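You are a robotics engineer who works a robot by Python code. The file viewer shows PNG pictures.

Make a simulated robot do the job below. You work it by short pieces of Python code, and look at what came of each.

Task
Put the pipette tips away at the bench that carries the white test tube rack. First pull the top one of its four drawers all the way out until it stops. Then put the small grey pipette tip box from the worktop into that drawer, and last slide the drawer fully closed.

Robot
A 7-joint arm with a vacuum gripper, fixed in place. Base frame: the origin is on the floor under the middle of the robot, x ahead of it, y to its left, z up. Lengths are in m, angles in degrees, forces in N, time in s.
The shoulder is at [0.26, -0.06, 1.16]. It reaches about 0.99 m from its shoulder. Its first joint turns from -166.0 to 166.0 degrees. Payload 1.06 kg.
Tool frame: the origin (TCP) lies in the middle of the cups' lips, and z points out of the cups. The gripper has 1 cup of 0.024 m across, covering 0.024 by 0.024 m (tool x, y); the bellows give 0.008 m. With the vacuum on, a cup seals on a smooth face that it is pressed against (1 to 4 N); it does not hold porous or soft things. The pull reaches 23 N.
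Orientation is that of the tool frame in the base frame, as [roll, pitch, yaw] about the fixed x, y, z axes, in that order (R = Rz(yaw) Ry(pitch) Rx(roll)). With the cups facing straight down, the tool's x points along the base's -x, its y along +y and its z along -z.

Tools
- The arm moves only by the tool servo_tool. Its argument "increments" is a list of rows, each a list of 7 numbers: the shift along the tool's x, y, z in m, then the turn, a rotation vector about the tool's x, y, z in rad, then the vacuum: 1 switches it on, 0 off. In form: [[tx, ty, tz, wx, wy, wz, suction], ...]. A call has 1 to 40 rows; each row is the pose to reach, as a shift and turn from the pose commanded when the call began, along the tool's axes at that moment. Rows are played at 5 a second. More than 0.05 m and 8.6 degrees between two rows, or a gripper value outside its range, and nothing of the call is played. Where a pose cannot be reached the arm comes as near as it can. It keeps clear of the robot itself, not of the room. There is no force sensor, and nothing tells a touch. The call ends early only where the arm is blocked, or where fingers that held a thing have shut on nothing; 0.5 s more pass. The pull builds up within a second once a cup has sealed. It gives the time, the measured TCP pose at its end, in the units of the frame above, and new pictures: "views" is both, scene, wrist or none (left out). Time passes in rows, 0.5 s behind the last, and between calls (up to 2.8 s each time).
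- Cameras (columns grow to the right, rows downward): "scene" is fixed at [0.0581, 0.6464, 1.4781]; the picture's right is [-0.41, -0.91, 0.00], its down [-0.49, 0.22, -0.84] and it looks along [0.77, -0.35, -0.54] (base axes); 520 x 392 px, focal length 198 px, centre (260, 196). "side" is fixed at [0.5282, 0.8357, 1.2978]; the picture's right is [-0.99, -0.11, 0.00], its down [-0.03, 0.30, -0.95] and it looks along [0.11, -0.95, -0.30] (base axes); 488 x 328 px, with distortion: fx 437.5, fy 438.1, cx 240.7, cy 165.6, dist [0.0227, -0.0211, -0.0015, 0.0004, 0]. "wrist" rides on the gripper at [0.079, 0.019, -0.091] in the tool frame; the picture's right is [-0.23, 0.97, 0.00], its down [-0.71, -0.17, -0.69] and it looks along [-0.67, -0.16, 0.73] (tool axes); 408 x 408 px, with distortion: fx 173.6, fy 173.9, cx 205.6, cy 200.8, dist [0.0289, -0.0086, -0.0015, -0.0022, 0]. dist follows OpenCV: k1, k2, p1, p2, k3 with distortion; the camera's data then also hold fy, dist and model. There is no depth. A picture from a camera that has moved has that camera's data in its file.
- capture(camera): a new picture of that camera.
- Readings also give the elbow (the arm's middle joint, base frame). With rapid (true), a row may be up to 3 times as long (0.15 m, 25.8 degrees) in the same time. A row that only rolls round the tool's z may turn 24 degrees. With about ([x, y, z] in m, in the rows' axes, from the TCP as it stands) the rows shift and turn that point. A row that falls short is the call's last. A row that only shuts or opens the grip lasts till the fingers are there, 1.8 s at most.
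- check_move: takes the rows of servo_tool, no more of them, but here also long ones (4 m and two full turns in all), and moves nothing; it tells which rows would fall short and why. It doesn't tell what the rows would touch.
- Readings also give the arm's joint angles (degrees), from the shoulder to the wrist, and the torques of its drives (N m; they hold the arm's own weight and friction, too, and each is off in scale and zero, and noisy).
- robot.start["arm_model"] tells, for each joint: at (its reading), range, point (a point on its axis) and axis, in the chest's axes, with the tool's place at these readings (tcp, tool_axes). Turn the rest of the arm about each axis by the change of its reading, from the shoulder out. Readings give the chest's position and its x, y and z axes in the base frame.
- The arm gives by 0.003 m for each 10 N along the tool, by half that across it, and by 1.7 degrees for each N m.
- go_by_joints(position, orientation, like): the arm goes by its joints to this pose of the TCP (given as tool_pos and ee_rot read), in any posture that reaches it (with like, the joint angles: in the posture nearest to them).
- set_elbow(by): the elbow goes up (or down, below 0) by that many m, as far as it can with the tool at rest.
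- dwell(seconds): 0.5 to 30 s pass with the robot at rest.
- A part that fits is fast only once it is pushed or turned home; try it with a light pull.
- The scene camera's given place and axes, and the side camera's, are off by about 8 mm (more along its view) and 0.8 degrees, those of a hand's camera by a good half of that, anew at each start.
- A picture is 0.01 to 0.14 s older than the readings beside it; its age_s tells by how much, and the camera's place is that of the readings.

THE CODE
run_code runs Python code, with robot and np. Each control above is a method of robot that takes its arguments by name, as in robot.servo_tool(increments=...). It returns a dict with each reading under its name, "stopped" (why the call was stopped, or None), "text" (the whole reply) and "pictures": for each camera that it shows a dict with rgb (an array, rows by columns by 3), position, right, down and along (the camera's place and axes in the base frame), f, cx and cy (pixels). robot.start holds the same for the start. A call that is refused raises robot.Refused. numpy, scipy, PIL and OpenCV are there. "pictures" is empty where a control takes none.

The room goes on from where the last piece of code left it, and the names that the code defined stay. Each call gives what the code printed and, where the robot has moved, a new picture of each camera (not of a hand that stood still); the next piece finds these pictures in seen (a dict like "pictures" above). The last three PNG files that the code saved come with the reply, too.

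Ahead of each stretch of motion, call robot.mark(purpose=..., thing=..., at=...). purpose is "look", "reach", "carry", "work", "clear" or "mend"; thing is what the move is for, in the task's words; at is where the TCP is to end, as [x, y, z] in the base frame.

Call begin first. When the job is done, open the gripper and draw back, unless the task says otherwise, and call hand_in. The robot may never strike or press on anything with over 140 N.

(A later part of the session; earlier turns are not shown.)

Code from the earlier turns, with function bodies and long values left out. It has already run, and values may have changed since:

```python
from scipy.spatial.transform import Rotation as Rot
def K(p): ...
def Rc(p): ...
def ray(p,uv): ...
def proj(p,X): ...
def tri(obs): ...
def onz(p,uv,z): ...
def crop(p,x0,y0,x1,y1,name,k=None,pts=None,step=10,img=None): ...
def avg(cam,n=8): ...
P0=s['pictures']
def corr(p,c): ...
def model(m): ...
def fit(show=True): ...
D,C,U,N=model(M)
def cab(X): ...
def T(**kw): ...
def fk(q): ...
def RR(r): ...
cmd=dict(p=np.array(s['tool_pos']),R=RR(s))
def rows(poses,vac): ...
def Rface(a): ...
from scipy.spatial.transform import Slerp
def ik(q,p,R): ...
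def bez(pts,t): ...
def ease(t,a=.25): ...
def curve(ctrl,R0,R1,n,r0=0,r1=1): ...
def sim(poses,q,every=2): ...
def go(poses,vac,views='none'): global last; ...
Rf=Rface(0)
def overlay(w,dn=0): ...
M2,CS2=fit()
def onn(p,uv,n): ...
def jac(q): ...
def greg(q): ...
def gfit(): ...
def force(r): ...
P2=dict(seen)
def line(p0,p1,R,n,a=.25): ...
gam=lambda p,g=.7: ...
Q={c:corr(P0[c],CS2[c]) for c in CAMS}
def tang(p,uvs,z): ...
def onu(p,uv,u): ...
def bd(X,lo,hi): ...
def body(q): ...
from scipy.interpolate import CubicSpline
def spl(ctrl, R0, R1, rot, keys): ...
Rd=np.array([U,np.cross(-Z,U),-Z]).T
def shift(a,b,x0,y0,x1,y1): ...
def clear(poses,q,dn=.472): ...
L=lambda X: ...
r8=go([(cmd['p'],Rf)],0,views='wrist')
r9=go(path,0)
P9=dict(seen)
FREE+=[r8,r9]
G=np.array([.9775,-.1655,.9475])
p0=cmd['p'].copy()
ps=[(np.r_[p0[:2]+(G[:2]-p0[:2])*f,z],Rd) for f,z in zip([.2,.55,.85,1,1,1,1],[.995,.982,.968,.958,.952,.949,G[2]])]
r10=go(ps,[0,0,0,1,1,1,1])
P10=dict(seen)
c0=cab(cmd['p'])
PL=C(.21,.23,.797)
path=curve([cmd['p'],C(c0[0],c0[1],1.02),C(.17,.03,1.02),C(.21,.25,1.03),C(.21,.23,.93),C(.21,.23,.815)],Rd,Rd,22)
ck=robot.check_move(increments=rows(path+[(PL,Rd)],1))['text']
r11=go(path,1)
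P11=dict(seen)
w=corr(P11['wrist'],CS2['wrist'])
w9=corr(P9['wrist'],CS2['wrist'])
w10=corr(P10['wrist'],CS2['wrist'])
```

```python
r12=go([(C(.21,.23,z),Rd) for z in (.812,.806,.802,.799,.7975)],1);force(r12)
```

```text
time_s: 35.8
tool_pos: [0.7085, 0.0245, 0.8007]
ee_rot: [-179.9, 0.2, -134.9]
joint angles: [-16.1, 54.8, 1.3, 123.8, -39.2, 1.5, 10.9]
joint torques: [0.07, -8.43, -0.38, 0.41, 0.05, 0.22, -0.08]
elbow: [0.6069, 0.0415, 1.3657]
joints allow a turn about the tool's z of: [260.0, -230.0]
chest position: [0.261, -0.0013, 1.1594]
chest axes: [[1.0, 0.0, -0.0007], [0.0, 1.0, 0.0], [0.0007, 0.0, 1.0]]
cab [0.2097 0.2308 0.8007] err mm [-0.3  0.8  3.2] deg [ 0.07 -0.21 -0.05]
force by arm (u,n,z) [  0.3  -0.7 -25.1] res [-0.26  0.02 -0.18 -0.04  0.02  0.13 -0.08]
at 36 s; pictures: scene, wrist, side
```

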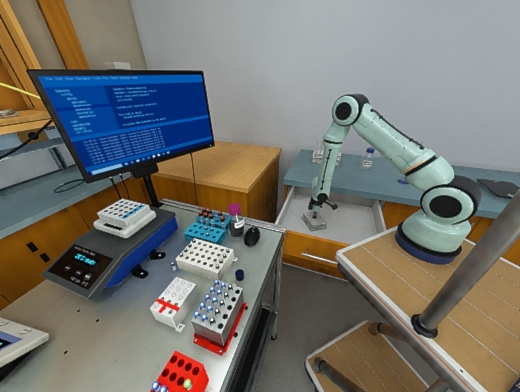

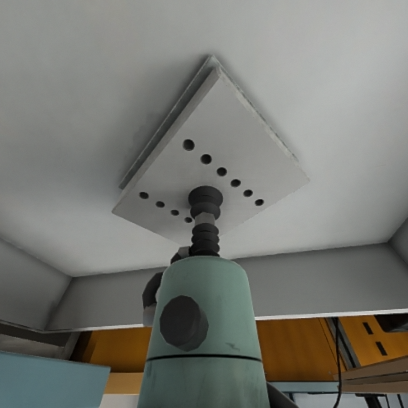

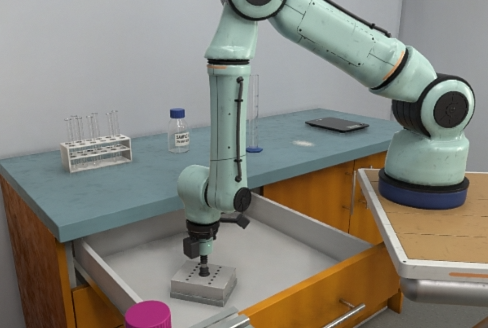

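```python
P12=dict(seen)
path=spl([cmd['p'],C(.205,.235,.87),C(.18,.30,.975),C(.168,.41,.995),C(.177,.492,.92),C(.192,.497,.85),C(.2,.485,.836)],Rd,Rf,[0,.02,.3,.70,.96,1,1],[0,4,9,14,19,23,26])
sim(path,r12['joint angles'],30);q=clear(path,r12['joint angles'])
print(robot.check_move(increments=rows(path+[(C(.2,n,.836),Rf) for n in (.45,.4,.3,.2,.1,-.007)],0))['text'])
```

```text
0 [0.21  0.23  0.804] [-16.  55.   2. 124. -39.   2.  11.] elbow [0.61 0.04 1.37] wrist [0.21 0.23 1.  ]
25 [0.2   0.485 0.836] [-110.   92.  -32.  110.  -24.   57.   69.] elbow [0.14 0.33 1.11] wrist [0.2  0.68 0.84]
max step [0.0266 7.8715]
0 [0.21  0.23  0.804] [-16.  55.   2. 124. -39.   2.  11.] 
1 [0.209 0.23  0.821] [-15.  52.   2. 125. -39.   4.  11.] 
2 [0.208 0.231 0.844] [-15.  49.   4. 126. -39.   6.  11.] 
3 [0.205 0.235 0.87 ] [-14.  45.   6. 127. -39.   9.  11.] 
4 [0.201 0.242 0.895] [-17.  42.   4. 128. -38.  10.  13.] 
5 [0.196 0.252 0.919] [-26.  39.  -3. 130. -38.  10.  17.] 
6 [0.191 0.266 0.94 ] [-40.  37. -13. 132. -39.   9.  22.] 
7 [0.185 0.282 0.959] [-54.  38. -25. 134. -39.   9.  28.] 
8 [0.18  0.3   0.975] [-67.  40. -34. 135. -38.  10.  33.] 
9 [0.176 0.32  0.987] [-78.  43. -41. 135. -37.  12.  37.] 
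10 [0.172 0.342 0.995] [-88.  48. -46. 135. -36.  15.  42.] 
11 [0.17  0.365 0.999] [-95.  53. -48. 135. -35.  19.  47.] 
12 [0.169 0.388 0.999] [-100.   58.  -48.  133.  -34.   25.   51.] 
13 [0.168 0.41  0.995] [-104.   62.  -47.  131.  -33.   30.   54.] deck:0.066wrist cart:0.054sbox
14 [0.168 0.431 0.986] [-107.   66.  -46.  129.  -31.   36.   56.] deck:0.046wrist cart:0.045sbox
15 [0.17  0.451 0.973] [-109.   71.  -44.  126.  -30.   42.   59.] deck:0.034wrist cart:0.04wrist
16 [0.171 0.468 0.958] [-110.   75.  -42.  123.  -29.   47.   61.] deck:0.038wrist cart:0.039wrist
17 [0.174 0.482 0.94 ] [-111.   78.  -40.  119.  -28.   52.   62.] deck:0.031cam cart:0.042wrist front:0.064cup
18 [0.177 0.492 0.92 ] [-111.   81.  -38.  117.  -27.   55.   64.] deck:0.036cam cart:0.035wrist front:0.05cup
19 [0.18  0.498 0.9  ] [-111.   84.  -36.  114.  -26.   57.   65.] deck:0.034cam cart:0.023wrist front:0.038cup
20 [0.184 0.501 0.88 ] [-111.   86.  -35.  112.  -25.   58.   66.] deck:0.041cam cart:0.023wrist front:0.031cup handle:0.066cup
21 [0.188 0.5   0.863] [-111.   89.  -33.  111.  -25.   59.   67.] deck:0.052cam cart:0.027wrist front:0.028cup handle:0.048cup
22 [0.192 0.497 0.85 ] [-110.   90.  -33.  110.  -24.   59.   68.] deck:0.062cam cart:0.031wrist front:0.025cup handle:0.035cup
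23 [0.196 0.492 0.842] [-110.   91.  -32.  110.  -24.   58.   69.] deck:0.063fore cart:0.035wrist front:0.02cup handle:0.027cup
24 [0.199 0.487 0.837] [-110.   92.  -32.  110.  -24.   57.   69.] deck:0.061fore cart:0.038wrist front:0.015cup handle:0.022cup
25 [0.2   0.485 0.836] [-110.   92.  -32.  110.  -24.   57.   69.] deck:0.06fore cart:0.039wrist front:0.013cup handle:0.021cup
every row is in reach
at 36 s; pictures: scene, wrist, side
```

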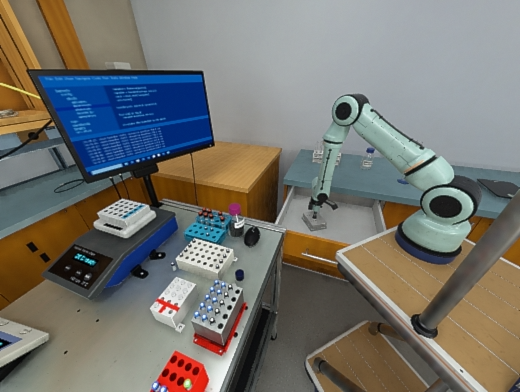

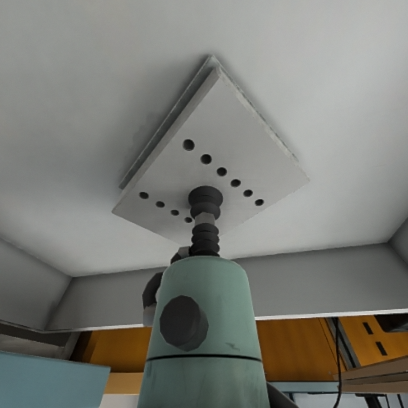

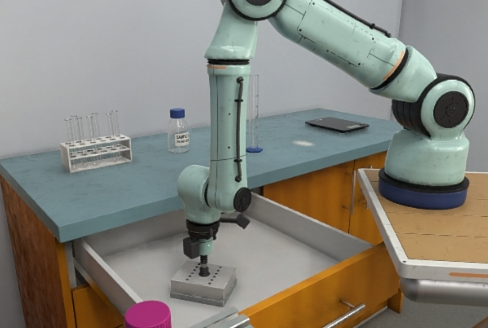

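```python
from scipy.interpolate import PchipInterpolator
def spl2(ctrl,tilt,side,keys):
    cs=CubicSpline(keys,np.array(ctrl),bc_type='clamped');a=PchipInterpolator(keys,tilt);b=PchipInterpolator(keys,side)
    sl=Slerp([0,1],Rot.from_matrix([Rd,Rf]))
    return [(cs(i),sl(float(np.clip(a(i),0,1))).as_matrix()@Rot.from_rotvec([0,-np.radians(b(i)),0]).as_matrix()) for i in range(1,keys[-1]+1)]
def endq(path,q):
    Qs=[]
    for p,R in path:q=ik(q,p,R);Qs.append(q)
    return np.array(Qs)
opts={}
for nm,(c2,c3,tilt,side) in dict(
 a=(C(.19,.26,1.0),C(.168,.39,1.01),[0,0,.1,.58,.95,1,1],[0]*7),
 b=(C(.18,.28,.98),C(.168,.40,1.0),[0,0.03,.22,.62,.95,1,1],[0,8,12,4,0,0,0]),
 c=(C(.16,.25,.99),C(.165,.39,1.01),[0,0.02,.22,.62,.95,1,1],[0,6,10,3,0,0,0]),
 d=(C(.15,.27,.99),C(.15,.40,1.01),[0,0.02,.22,.62,.95,1,1],[0,8,18,10,0,0,0]),
 e=(C(.17,.24,1.02),C(.168,.38,1.02),[0,0,.22,.62,.95,1,1],[0]*7),
 ).items():
    pa=spl2([cmd['p'],C(.2,.232,.88),c2,c3,C(.177,.492,.92),C(.192,.497,.85),C(.2,.485,.836)],tilt,side,[0,4,9,15,20,24,27])
    Qs=endq(pa,r12['joint angles']);opts[nm]=pa;print(nm,Qs[-1].round(),fk(Qs[-1])[2][3].round(2),'max j4',Qs[:,3].max().round(),'max step',np.abs(np.diff(Qs,axis=0)).max(0).round())
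```

```text
a [-80.  78.  -4. 115. -57.  80.  98.] [0.33 0.35 1.21] max j4 139.0 max step [11.  7.  7.  4. 11.  8. 15.]
b [-120.  103.  -42.  106.   -3.   54.   51.] [0.08 0.3  1.04] max j4 137.0 max step [11.  6.  9.  4.  5.  7.  4.]
c [-117.   99.  -38.  108.  -11.   55.   58.] [0.1  0.31 1.07] max j4 134.0 max step [12.  6. 10.  4.  3.  7.  4.]
d [-122.  106.  -45.  105.    2.   55.   46.] [0.08 0.28 1.02] max j4 134.0 max step [11.  7.  9.  4.  6.  9.  4.]
e [-83.  78.  -6. 115. -55.  78.  97.] [0.31 0.35 1.21] max j4 138.0 max step [ 8.  7.  5.  4.  7.  6. 11.]
at 36 s; pictures: none, as the robot has not moved
```

```python
for nm,(c2,c3,tilt,side) in dict(
 f=(C(.19,.25,1.0),C(.168,.385,1.02),[0,0,.1,.58,.95,1,1],[0,0,-5,-4,0,0,0]),
 g=(C(.19,.25,1.0),C(.168,.385,1.02),[0,0.02,.14,.58,.95,1,1],[0,-3,-8,-4,0,0,0]),
 h=(C(.195,.25,1.01),C(.168,.385,1.03),[0,0,.06,.55,.95,1,1],[0]*7),
 i=(C(.2,.27,.99),C(.168,.39,1.01),[0,0,.08,.56,.95,1,1],[0,-2,-5,-2,0,0,0]),
 ).items():
    pa=spl2([cmd['p'],C(.208,.232,.88),c2,c3,C(.177,.492,.92),C(.192,.497,.85),C(.2,.485,.836)],tilt,side,[0,4,9,16,22,26,29])
    Qs=endq(pa,r12['joint angles']);opts[nm]=pa;print(nm,Qs[-1].round(),fk(Qs[-1])[2][3].round(2),'max j4',Qs[:,3].max().round(),'max step',np.abs(np.diff(Qs,axis=0)).max(0).round())
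```

```text
f [-75.  77.   1. 115. -60.  85. 101.] [0.36 0.34 1.22] max j4 136.0 max step [ 7.  5.  4.  3.  7.  6. 11.]
g [-78.  77.  -1. 115. -58.  82. 100.] [0.35 0.34 1.21] max j4 135.0 max step [ 7.  6.  3.  3.  6.  6. 10.]
h [-73.  77.   3. 115. -61.  87. 102.] [0.38 0.33 1.22] max j4 138.0 max step [ 9.  6.  5.  3. 10.  7. 14.]
i [-78.  77.  -1. 115. -59.  83. 100.] [0.35 0.34 1.21] max j4 137.0 max step [ 8.  5.  5.  3.  8.  6. 12.]
at 36 s; pictures: none, as the robot has not moved
```

```python
up=curve([cmd['p'],C(.21,.23,.93),C(.195,.25,1.0)],Rd,Rd,8)
robot.mark(purpose='clear',thing='pipette tip box',at=L(up[-1][0]))
r13=go([(cmd['p'].copy(),Rd)]+up,0);force(r13)
path=spl2([cmd['p'],C(.172,.39,1.005),C(.177,.492,.92),C(.188,.497,.85),C(.192,.485,.836)],[0,.55,.95,1,1],[0,-4,0,0,0],[0,9,15,19,22])
push=line(path[-1][0],C(.192,-.007,.836),Rf,28)
sim(path,r13['joint angles'],30);q=clear(path+push[:12],r13['joint angles'])
print(robot.check_move(increments=rows(path+push[1::2],0))['text'])
```

```text
time_s: 38.5
tool_pos: [0.7038, 0.0487, 1.0008]
ee_rot: [-179.9, 0.1, -134.9]
joint angles: [3.6, 29.9, 29.7, 126.9, -29.7, 29.8, 3.9]
joint torques: [0.15, -15.07, 0.65, -4.6, -0.39, 0.08, -0.13]
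elbow: [0.4967, -0.0551, 1.5003]
joints allow a turn about the tool's z of: [250.0, -210.0]
chest position: [0.2614, -0.0014, 1.1593]
chest axes: [[1.0, -0.0001, -0.0011], [0.0001, 1.0, 0.0001], [0.0011, -0.0001, 1.0]]
cab [0.1958 0.2512 1.0008] err mm [-1.4  0.2  0.8] deg [ 0.   -0.14 -0.05]
force by arm (u,n,z) [-0.3 -1.5 -1.9] res [-0.35 -0.02 -0.35 -0.14  0.38  0.13 -0.13]
0 [0.194 0.253 1.001] [ -4.  29.  23. 129. -36.  28.  12.] elbow [ 0.49 -0.03  1.5 ] wrist [0.19 0.27 1.2 ]
21 [0.192 0.485 0.836] [-75.  77.   1. 114. -60.  85. 100.] elbow [0.37 0.34 1.22] wrist [0.19 0.68 0.84]
max step [0.0234 7.3766]
0 [0.194 0.253 1.001] [ -4.  29.  23. 129. -36.  28.  12.] 
1 [0.193 0.26  1.003] [-12.  28.  17. 131. -43.  27.  21.] 
2 [0.19  0.272 1.006] [-20.  27.  11. 133. -51.  27.  31.] 
3 [0.187 0.286 1.009] [-27.  27.   6. 135. -58.  29.  42.] 
4 [0.184 0.304 1.011] [-33.  27.   4. 136. -63.  33.  51.] 
5 [0.18  0.324 1.012] [-39.  28.   3. 137. -67.  37.  59.] 
6 [0.177 0.346 1.012] [-44.  29.   2. 137. -68.  43.  65.] 
7 [0.174 0.368 1.01 ] [-48.  32.   3. 137. -69.  49.  71.] 
8 [0.172 0.39  1.005] [-53.  35.   3. 136. -68.  54.  76.] 
9 [0.171 0.412 0.997] [-57.  39.   3. 134. -67.  61.  80.] cart:0.057sbox
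10 [0.171 0.433 0.986] [-62.  43.   3. 132. -66.  67.  85.] cart:0.046sbox
11 [0.171 0.451 0.972] [-66.  49.   3. 130. -65.  73.  89.] deck:0.05wrist cart:0.044wrist
12 [0.173 0.468 0.957] [-70.  54.   2. 127. -64.  78.  92.] deck:0.037wrist cart:0.047sbox
13 [0.175 0.482 0.939] [-72.  59.   2. 124. -62.  82.  94.] deck:0.03cam cart:0.05wrist front:0.064cup
14 [0.177 0.492 0.92 ] [-74.  63.   2. 121. -61.  84.  95.] deck:0.035cam cart:0.033wrist front:0.05cup
15 [0.18  0.498 0.9  ] [-75.  67.   2. 119. -60.  86.  96.] deck:0.034cam cart:0.031sbox front:0.038cup
16 [0.183 0.501 0.881] [-75.  70.   2. 117. -59.  86.  97.] deck:0.041cam cart:0.029sbox front:0.031cup handle:0.066cup
17 [0.185 0.5   0.863] [-76.  73.   2. 115. -59.  87.  98.] deck:0.053cam cart:0.031sbox front:0.028cup handle:0.049cup
18 [0.188 0.497 0.85 ] [-76.  75.   2. 114. -59.  87.  99.] deck:0.057wrist cart:0.033wrist front:0.025cup handle:0.035cup
19 [0.19  0.492 0.841] [-75.  76.   1. 114. -60.  86.  99.] deck:0.055wrist cart:0.034wrist front:0.02cup handle:0.026cup
20 [0.191 0.487 0.837] [-75.  77.   1. 114. -60.  85. 100.] deck:0.053wrist cart:0.036wrist front:0.015cup handle:0.022cup
21 [0.192 0.485 0.836] [-75.  77.   1. 114. -60.  85. 100.] deck:0.052wrist cart:0.036wrist front:0.013cup handle:0.021cup
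22 [0.192 0.483 0.836] [-75.  77.   1. 114. -61.  85. 100.] deck:0.051wrist cart:0.036wrist front:0.011cup handle:0.021cup
23 [0.192 0.478 0.836] [-74.  77.   0. 115. -61.  85. 100.] deck:0.048wrist cart:0.036wrist front:0.006cup handle:0.021cup
24 [0.192 0.47  0.836] [-74.  77.  -0. 115. -62.  84. 101.] deck:0.045fore cart:0.036wrist front:-0.002cup handle:0.018body
25 [0.192 0.458 0.836] [-73.  77.  -1. 116. -63.  83. 101.] deck:0.038wrist cart:0.035wrist front:-0.012cup handle:0.013body
26 [0.192 0.443 0.836] [-72.  77.  -2. 117. -64.  82. 102.] deck:0.031wrist cart:0.035wrist front:-0.012cup handle:0.01cam
27 [0.192 0.425 0.836] [-71.  77.  -3. 118. -66.  81. 102.] deck:0.026fore cart:0.035wrist front:-0.001body handle:-0.006cam
28 [0.192 0.403 0.836] [-70.  77.  -5. 119. -69.  79. 103.] deck:0.025fore cart:0.034wrist front:-0.022body handle:-0.011cam
29 [0.192 0.38  0.836] [-68.  78.  -7. 120. -71.  77. 104.] deck:0.031fore cart:0.034wrist front:-0.022sbox handle:-0.011cam
30 [0.192 0.356 0.836] [-67.  78.  -9. 121. -74.  76. 105.] deck:0.041fore cart:0.033wrist front:-0.036ring handle:-0.005cam
31 [0.192 0.333 0.836] [-65.  78. -11. 122. -77.  74. 106.] deck:0.054fore cart:0.029wrist front:-0.03ring handle:-0.005ring
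32 [0.192 0.309 0.836] [-63.  79. -13. 122. -79.  73. 107.] cart:0.027wrist front:-0.038ring handle:-0.003ring
33 [0.192 0.286 0.836] [-62.  79. -15. 122. -82.  71. 108.] cart:0.026wrist front:-0.024fore handle:0.001wrist
every row is in reach
at 39 s; pictures: scene, wrist, side
```

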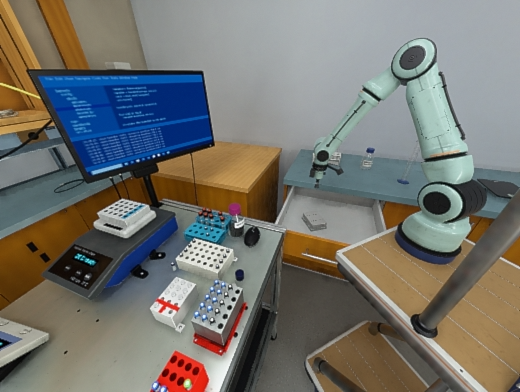

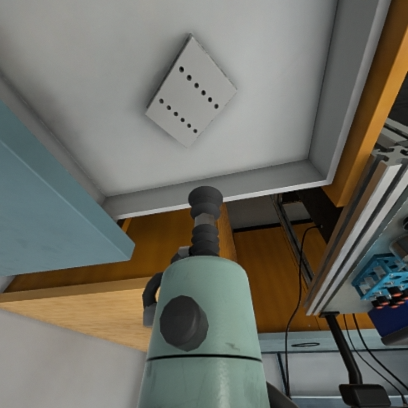

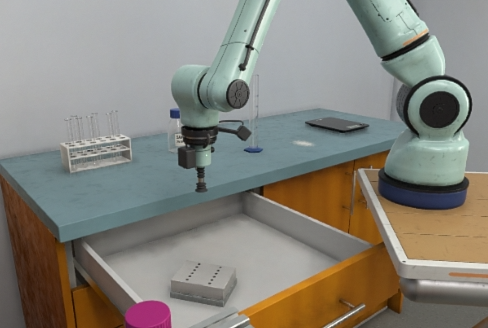

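```python
P13=dict(seen);crop(P13['wrist'],300,90,408,240,'a',k=8,img=gam(P13['wrist'],.6))
robot.mark(purpose='reach',thing='top drawer',at=L(C(.192,.472,.836)))
r14=go(path,0);force(r14)
q=clear(push[:12],r14['joint angles'],dn=-.1)
```

```text
time_s: 43.5
tool_pos: [0.5407, 0.217, 0.837]
ee_rot: [-89.8, 0.0, -134.8]
joint angles: [-74.1, 76.6, 1.9, 114.5, -60.8, 86.3, 100.6]
joint torques: [-0.08, -20.28, -1.33, 0.37, 0.02, 0.62, -0.07]
elbow: [0.3712, 0.3352, 1.2183]
joints allow a turn about the tool's z of: [100.0, -280.0]
chest position: [0.2612, 0.0015, 1.1606]
chest axes: [[1.0, 0.0, -0.0009], [0.0, 1.0, -0.0008], [0.0009, 0.0008, 1.0]]
cab [0.1915 0.4855 0.837 ] err mm [-0.   0.7  1. ] deg [-0.14 -0.14  0.05]
force by arm (u,n,z) [ 0.3 -0.3 -0.4] res [-0.2  -0.05 -0.16  0.27 -0.32 -0.27 -0.07]
0 [0.192 0.483 0.836] [-74.  77.   2. 114. -61.  86. 101.] deck:0.051wrist cart:0.036wrist
1 [0.192 0.478 0.836] [-74.  77.   1. 115. -62.  86. 101.] deck:0.048wrist cart:0.036wrist
2 [0.192 0.47  0.836] [-73.  77.   1. 115. -62.  85. 101.] deck:0.044fore cart:0.035wrist
3 [0.192 0.458 0.836] [-72.  77.  -0. 116. -63.  84. 102.] deck:0.038fore cart:0.035wrist
4 [0.192 0.443 0.836] [-71.  77.  -1. 117. -65.  83. 102.] deck:0.031fore cart:0.035wrist
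5 [0.192 0.425 0.836] [-70.  77.  -3. 118. -67.  82. 103.] deck:0.026fore cart:0.034wrist
6 [0.192 0.403 0.836] [-69.  77.  -4. 119. -69.  80. 104.] deck:0.026fore cart:0.034wrist
7 [0.192 0.38  0.836] [-67.  77.  -6. 120. -72.  78. 105.] deck:0.032fore cart:0.034wrist
8 [0.192 0.356 0.836] [-66.  78.  -8. 121. -74.  77. 106.] deck:0.042fore cart:0.033wrist
9 [0.192 0.333 0.836] [-64.  78. -10. 122. -77.  75. 106.] deck:0.056fore cart:0.029wrist
10 [0.192 0.309 0.836] [-62.  78. -12. 122. -80.  74. 107.] cart:0.027wrist
11 [0.192 0.286 0.836] [-61.  79. -14. 122. -83.  73. 108.] cart:0.026wrist
at 44 s; pictures: scene, wrist, side, a.png
```

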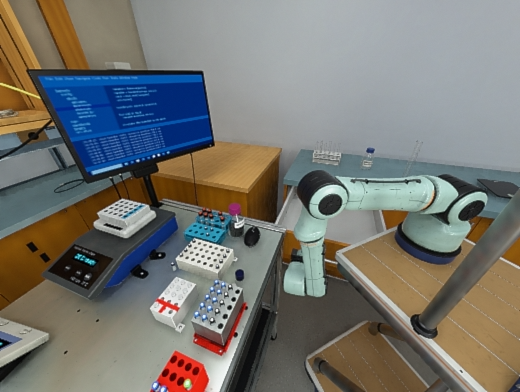

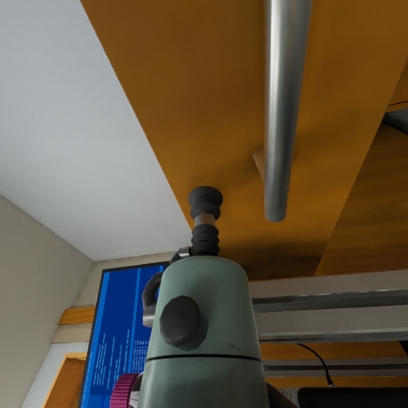

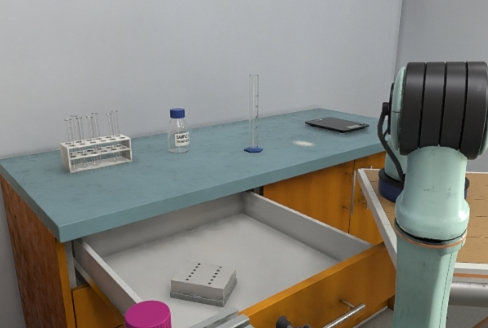

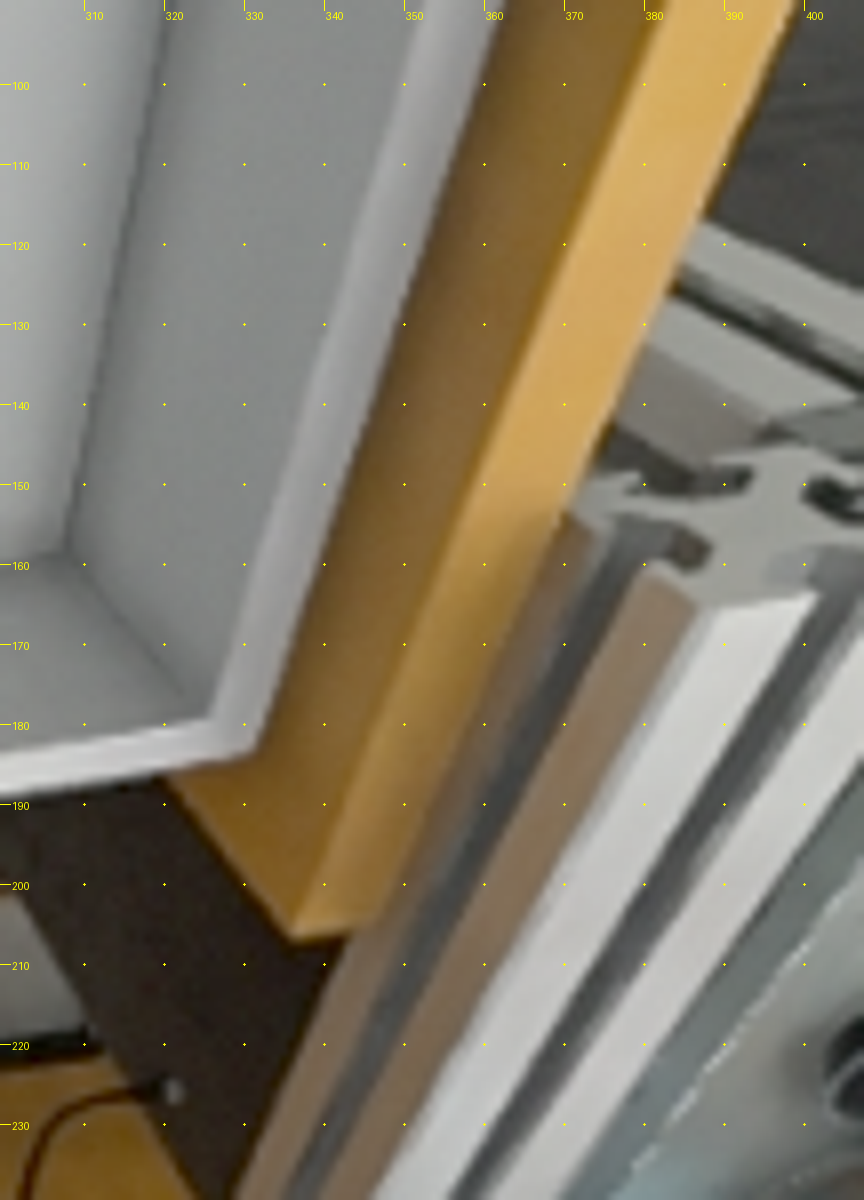

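```python
end=C(.192,-.009,.836)
robot.mark(purpose='work',thing='top drawer',at=L(end))
r15=go(line(cmd['p'],end,Rf,31),0);force(r15)
```

```text
time_s: 49.9
tool_pos: [0.8892, -0.1302, 0.8377]
ee_rot: [-89.8, 0.0, -134.9]
joint angles: [-34.9, 85.2, -35.6, 106.0, -112.6, 59.3, 110.8]
joint torques: [0.32, -20.29, -6.76, -0.88, 0.31, 0.47, -0.01]
elbow: [0.613, 0.1591, 1.1641]
joints allow a turn about the tool's z of: [110.0, -310.0]
chest position: [0.262, -0.0005, 1.1596]
chest axes: [[1.0, 0.0, -0.0012], [0.0, 1.0, -0.0002], [0.0012, 0.0002, 1.0]]
cab [ 0.1919 -0.0064  0.8377] err mm [-1.7  1.9  1.7] deg [-0.14 -0.14 -0.05]
force by arm (u,n,z) [-0.5 -2.5 -1.9] res [-0.43  0.4  -0.67  0.18 -0.54 -0.14 -0.01]
at 50 s; pictures: scene, wrist, side
```

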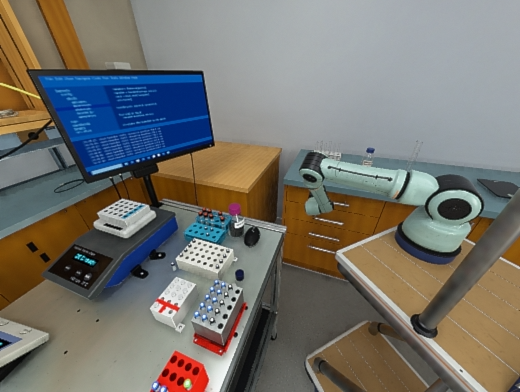

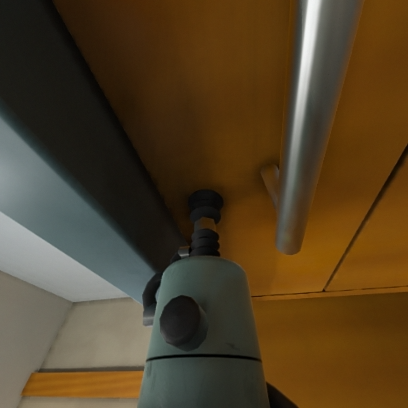

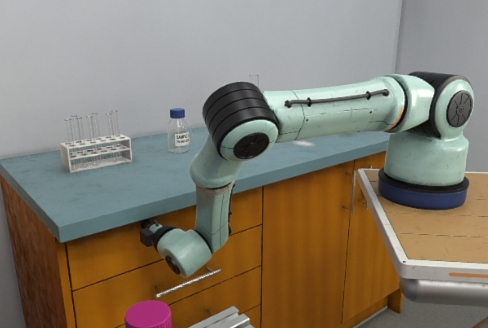

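```python
P15=dict(seen)
crop(P15['wrist'],280,255,380,315,'a',k=12,img=gam(P15['wrist'],.6))
crop(P2['wrist'],280,255,380,315,'b',k=12,img=gam(P2['wrist'],.6))
crop(P15['side'],50,220,130,310,'c',k=10,img=gam(P15['side'],.7))
print(shift(P0['side'],P15['side'],62,248,80,284),shift(P0['side'],P15['side'],66,296,84,326))
```

```text
(array([0.12, 1.09], dtype=float32), 0.979) (array([-0.31, -2.3 ], dtype=float32), 0.873)
at 50 s; pictures: a.png, b.png, c.png
```

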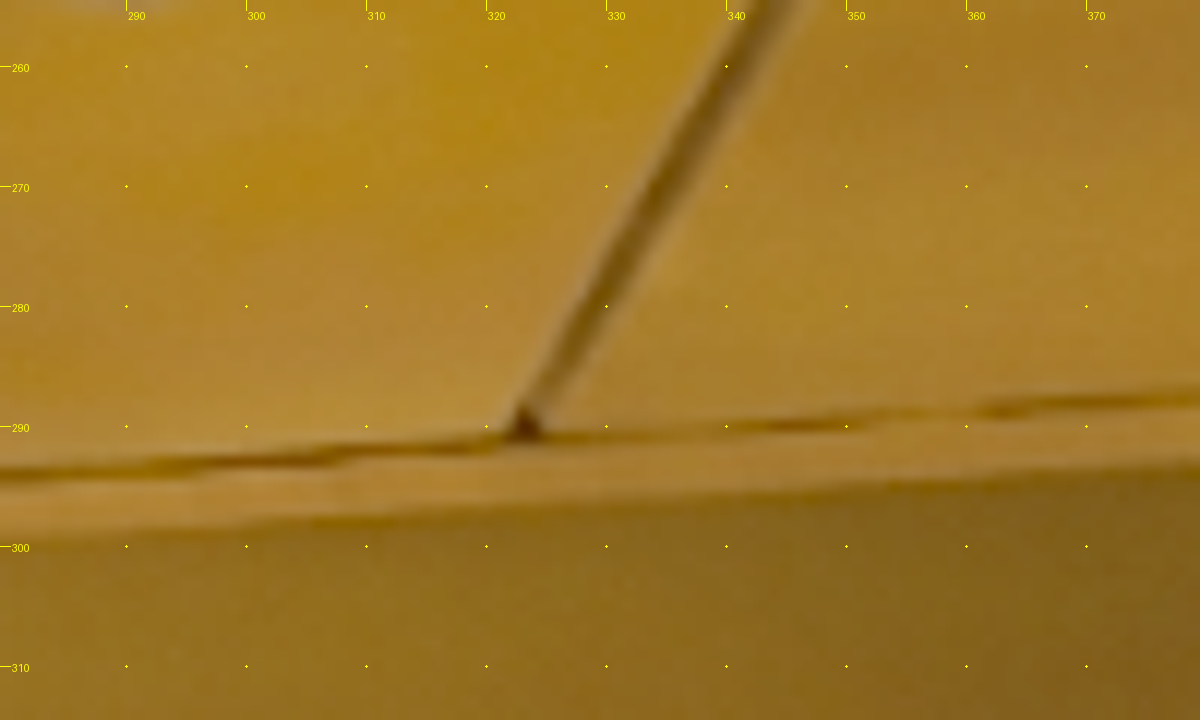

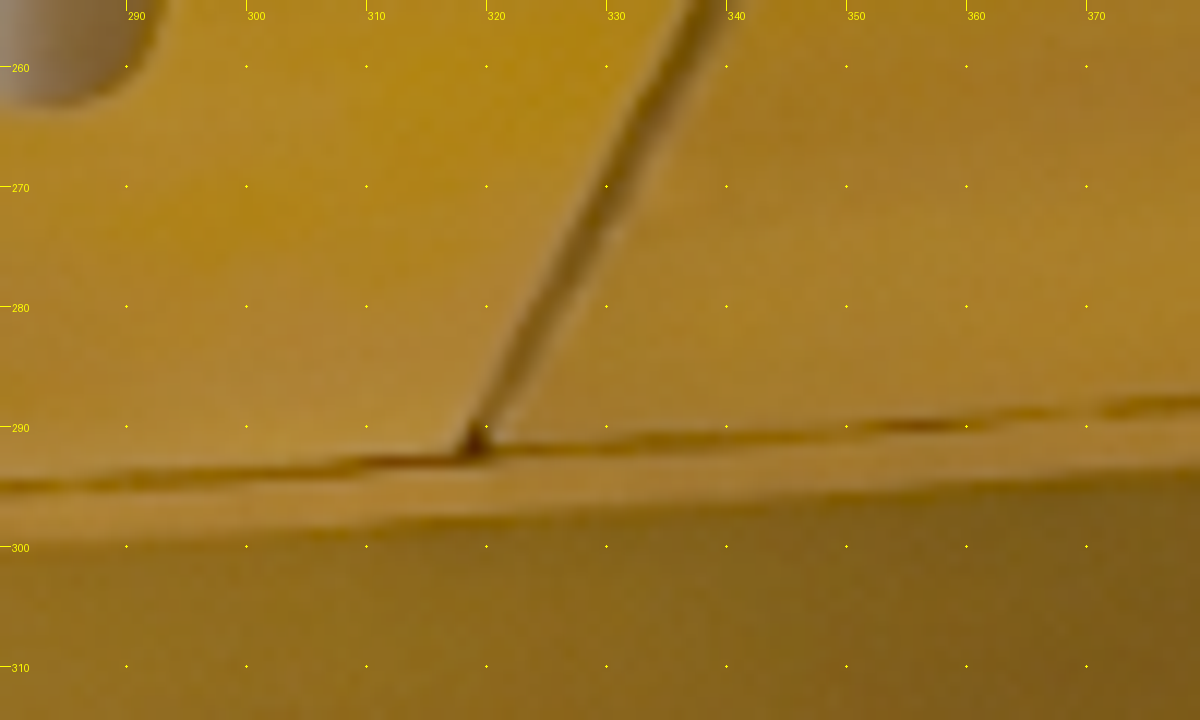

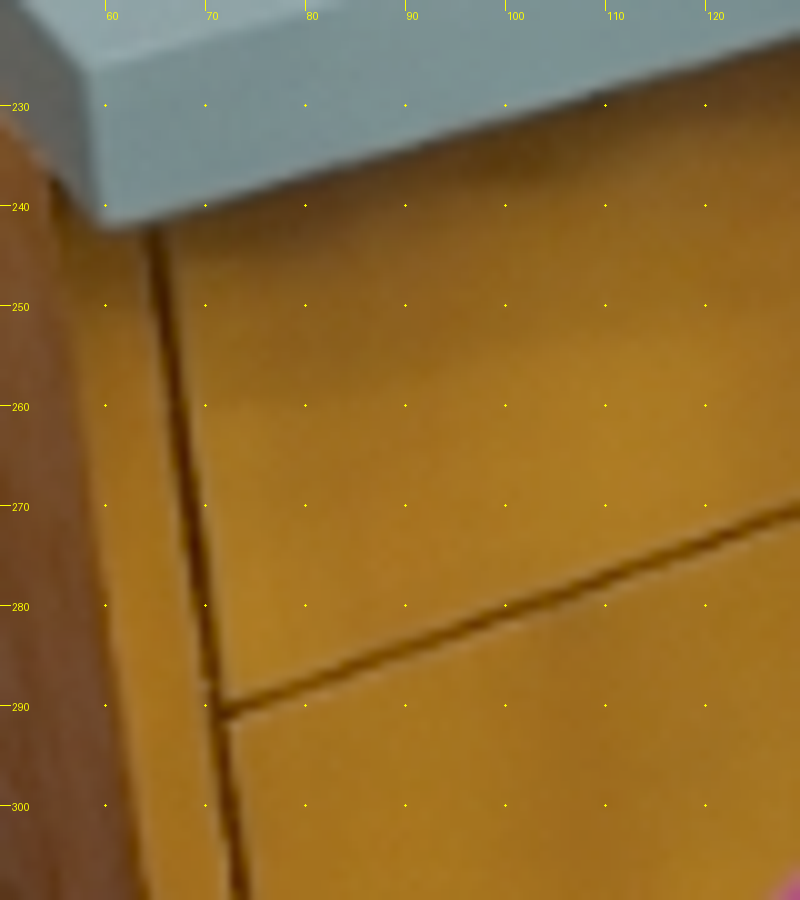

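```python
back=curve([cmd['p'],C(.192,.08,.836),C(.2,.14,.87)],Rf,Rf,8)
robot.mark(purpose='clear',thing='top drawer',at=L(back[-1][0]))
r16=go(back,0,views='both');force(r16)
PS=robot.capture(camera='side')['pictures']['side'];PC=r16['pictures']['scene']
print('cart',shift(P0['scene'],PC,140,195,262,360),'rack/bottle',shift(P0['side'],PS,50,100,200,165))
crop(r16['pictures']['wrist'],160,60,340,240,'a',k=6,img=gam(r16['pictures']['wrist'],.6))
```

```text
time_s: 51.9
tool_pos: [0.7781, -0.0322, 0.8727]
ee_rot: [-89.8, -0.1, -134.9]
joint angles: [-49.2, 77.1, -27.8, 123.6, -102.2, 65.7, 112.3]
joint torques: [-0.62, -18.9, -4.62, 0.68, 0.34, 0.68, -0.07]
elbow: [0.5437, 0.2394, 1.2179]
joints allow a turn about the tool's z of: [60.0, -290.0]
chest position: [0.2619, -0.0003, 1.1596]
chest axes: [[1.0, -0.0001, -0.0011], [0.0001, 1.0, -0.0004], [0.0011, 0.0004, 1.0]]
cab [0.2008 0.1414 0.8727] err mm [-1.6  0.5  2.7] deg [-0.21 -0.07 -0.05]
force by arm (u,n,z) [ 0.4  1.1 -0.9] res [-0.35  0.3  -0.44  0.16 -0.44 -0.05 -0.07]
cart (array([-0., -0.], dtype=float32), 1.0) rack/bottle (array([-0.02, -0.02], dtype=float32), 0.991)
at 52 s; pictures: scene, wrist, side, a.png
```

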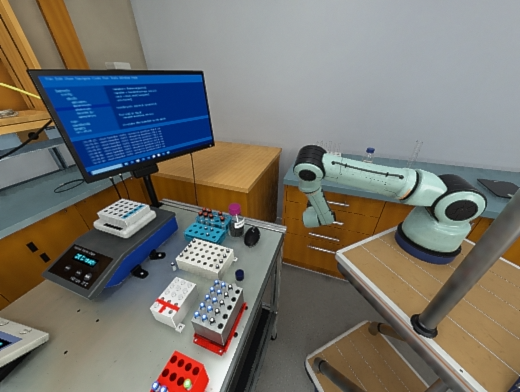

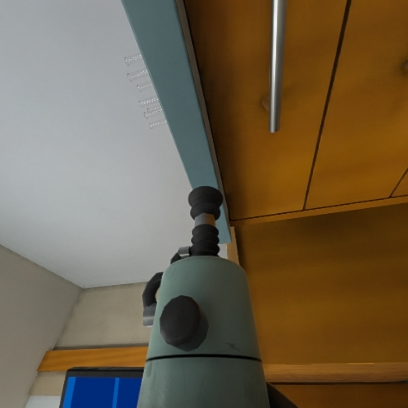

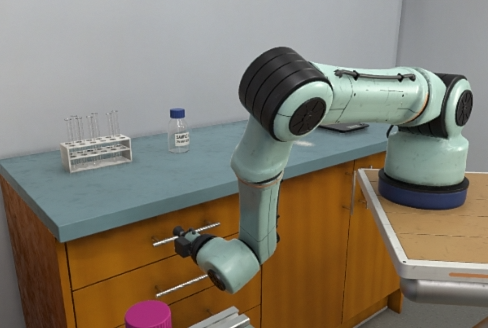

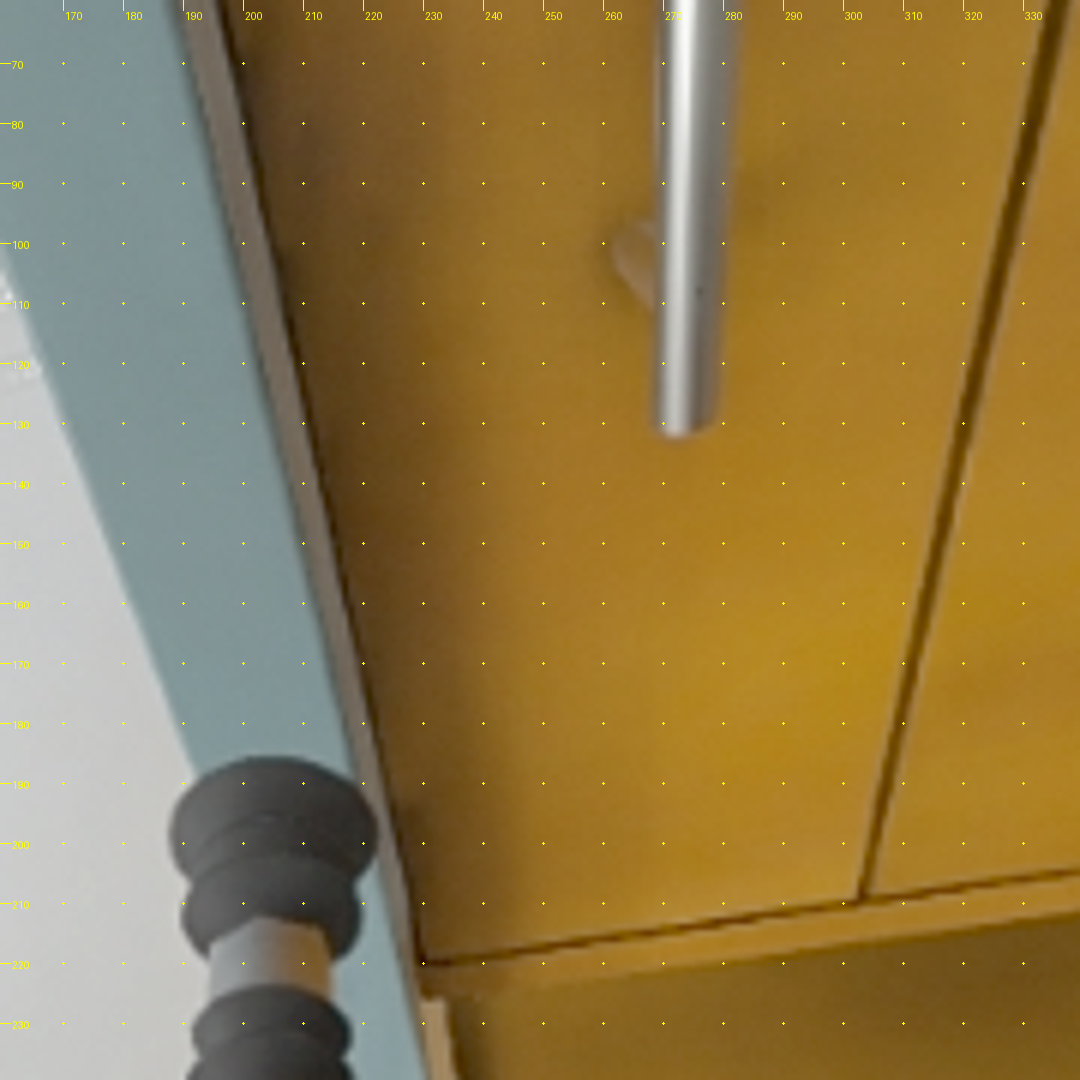

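Request:
hand_in()

```text
Handed in.
```

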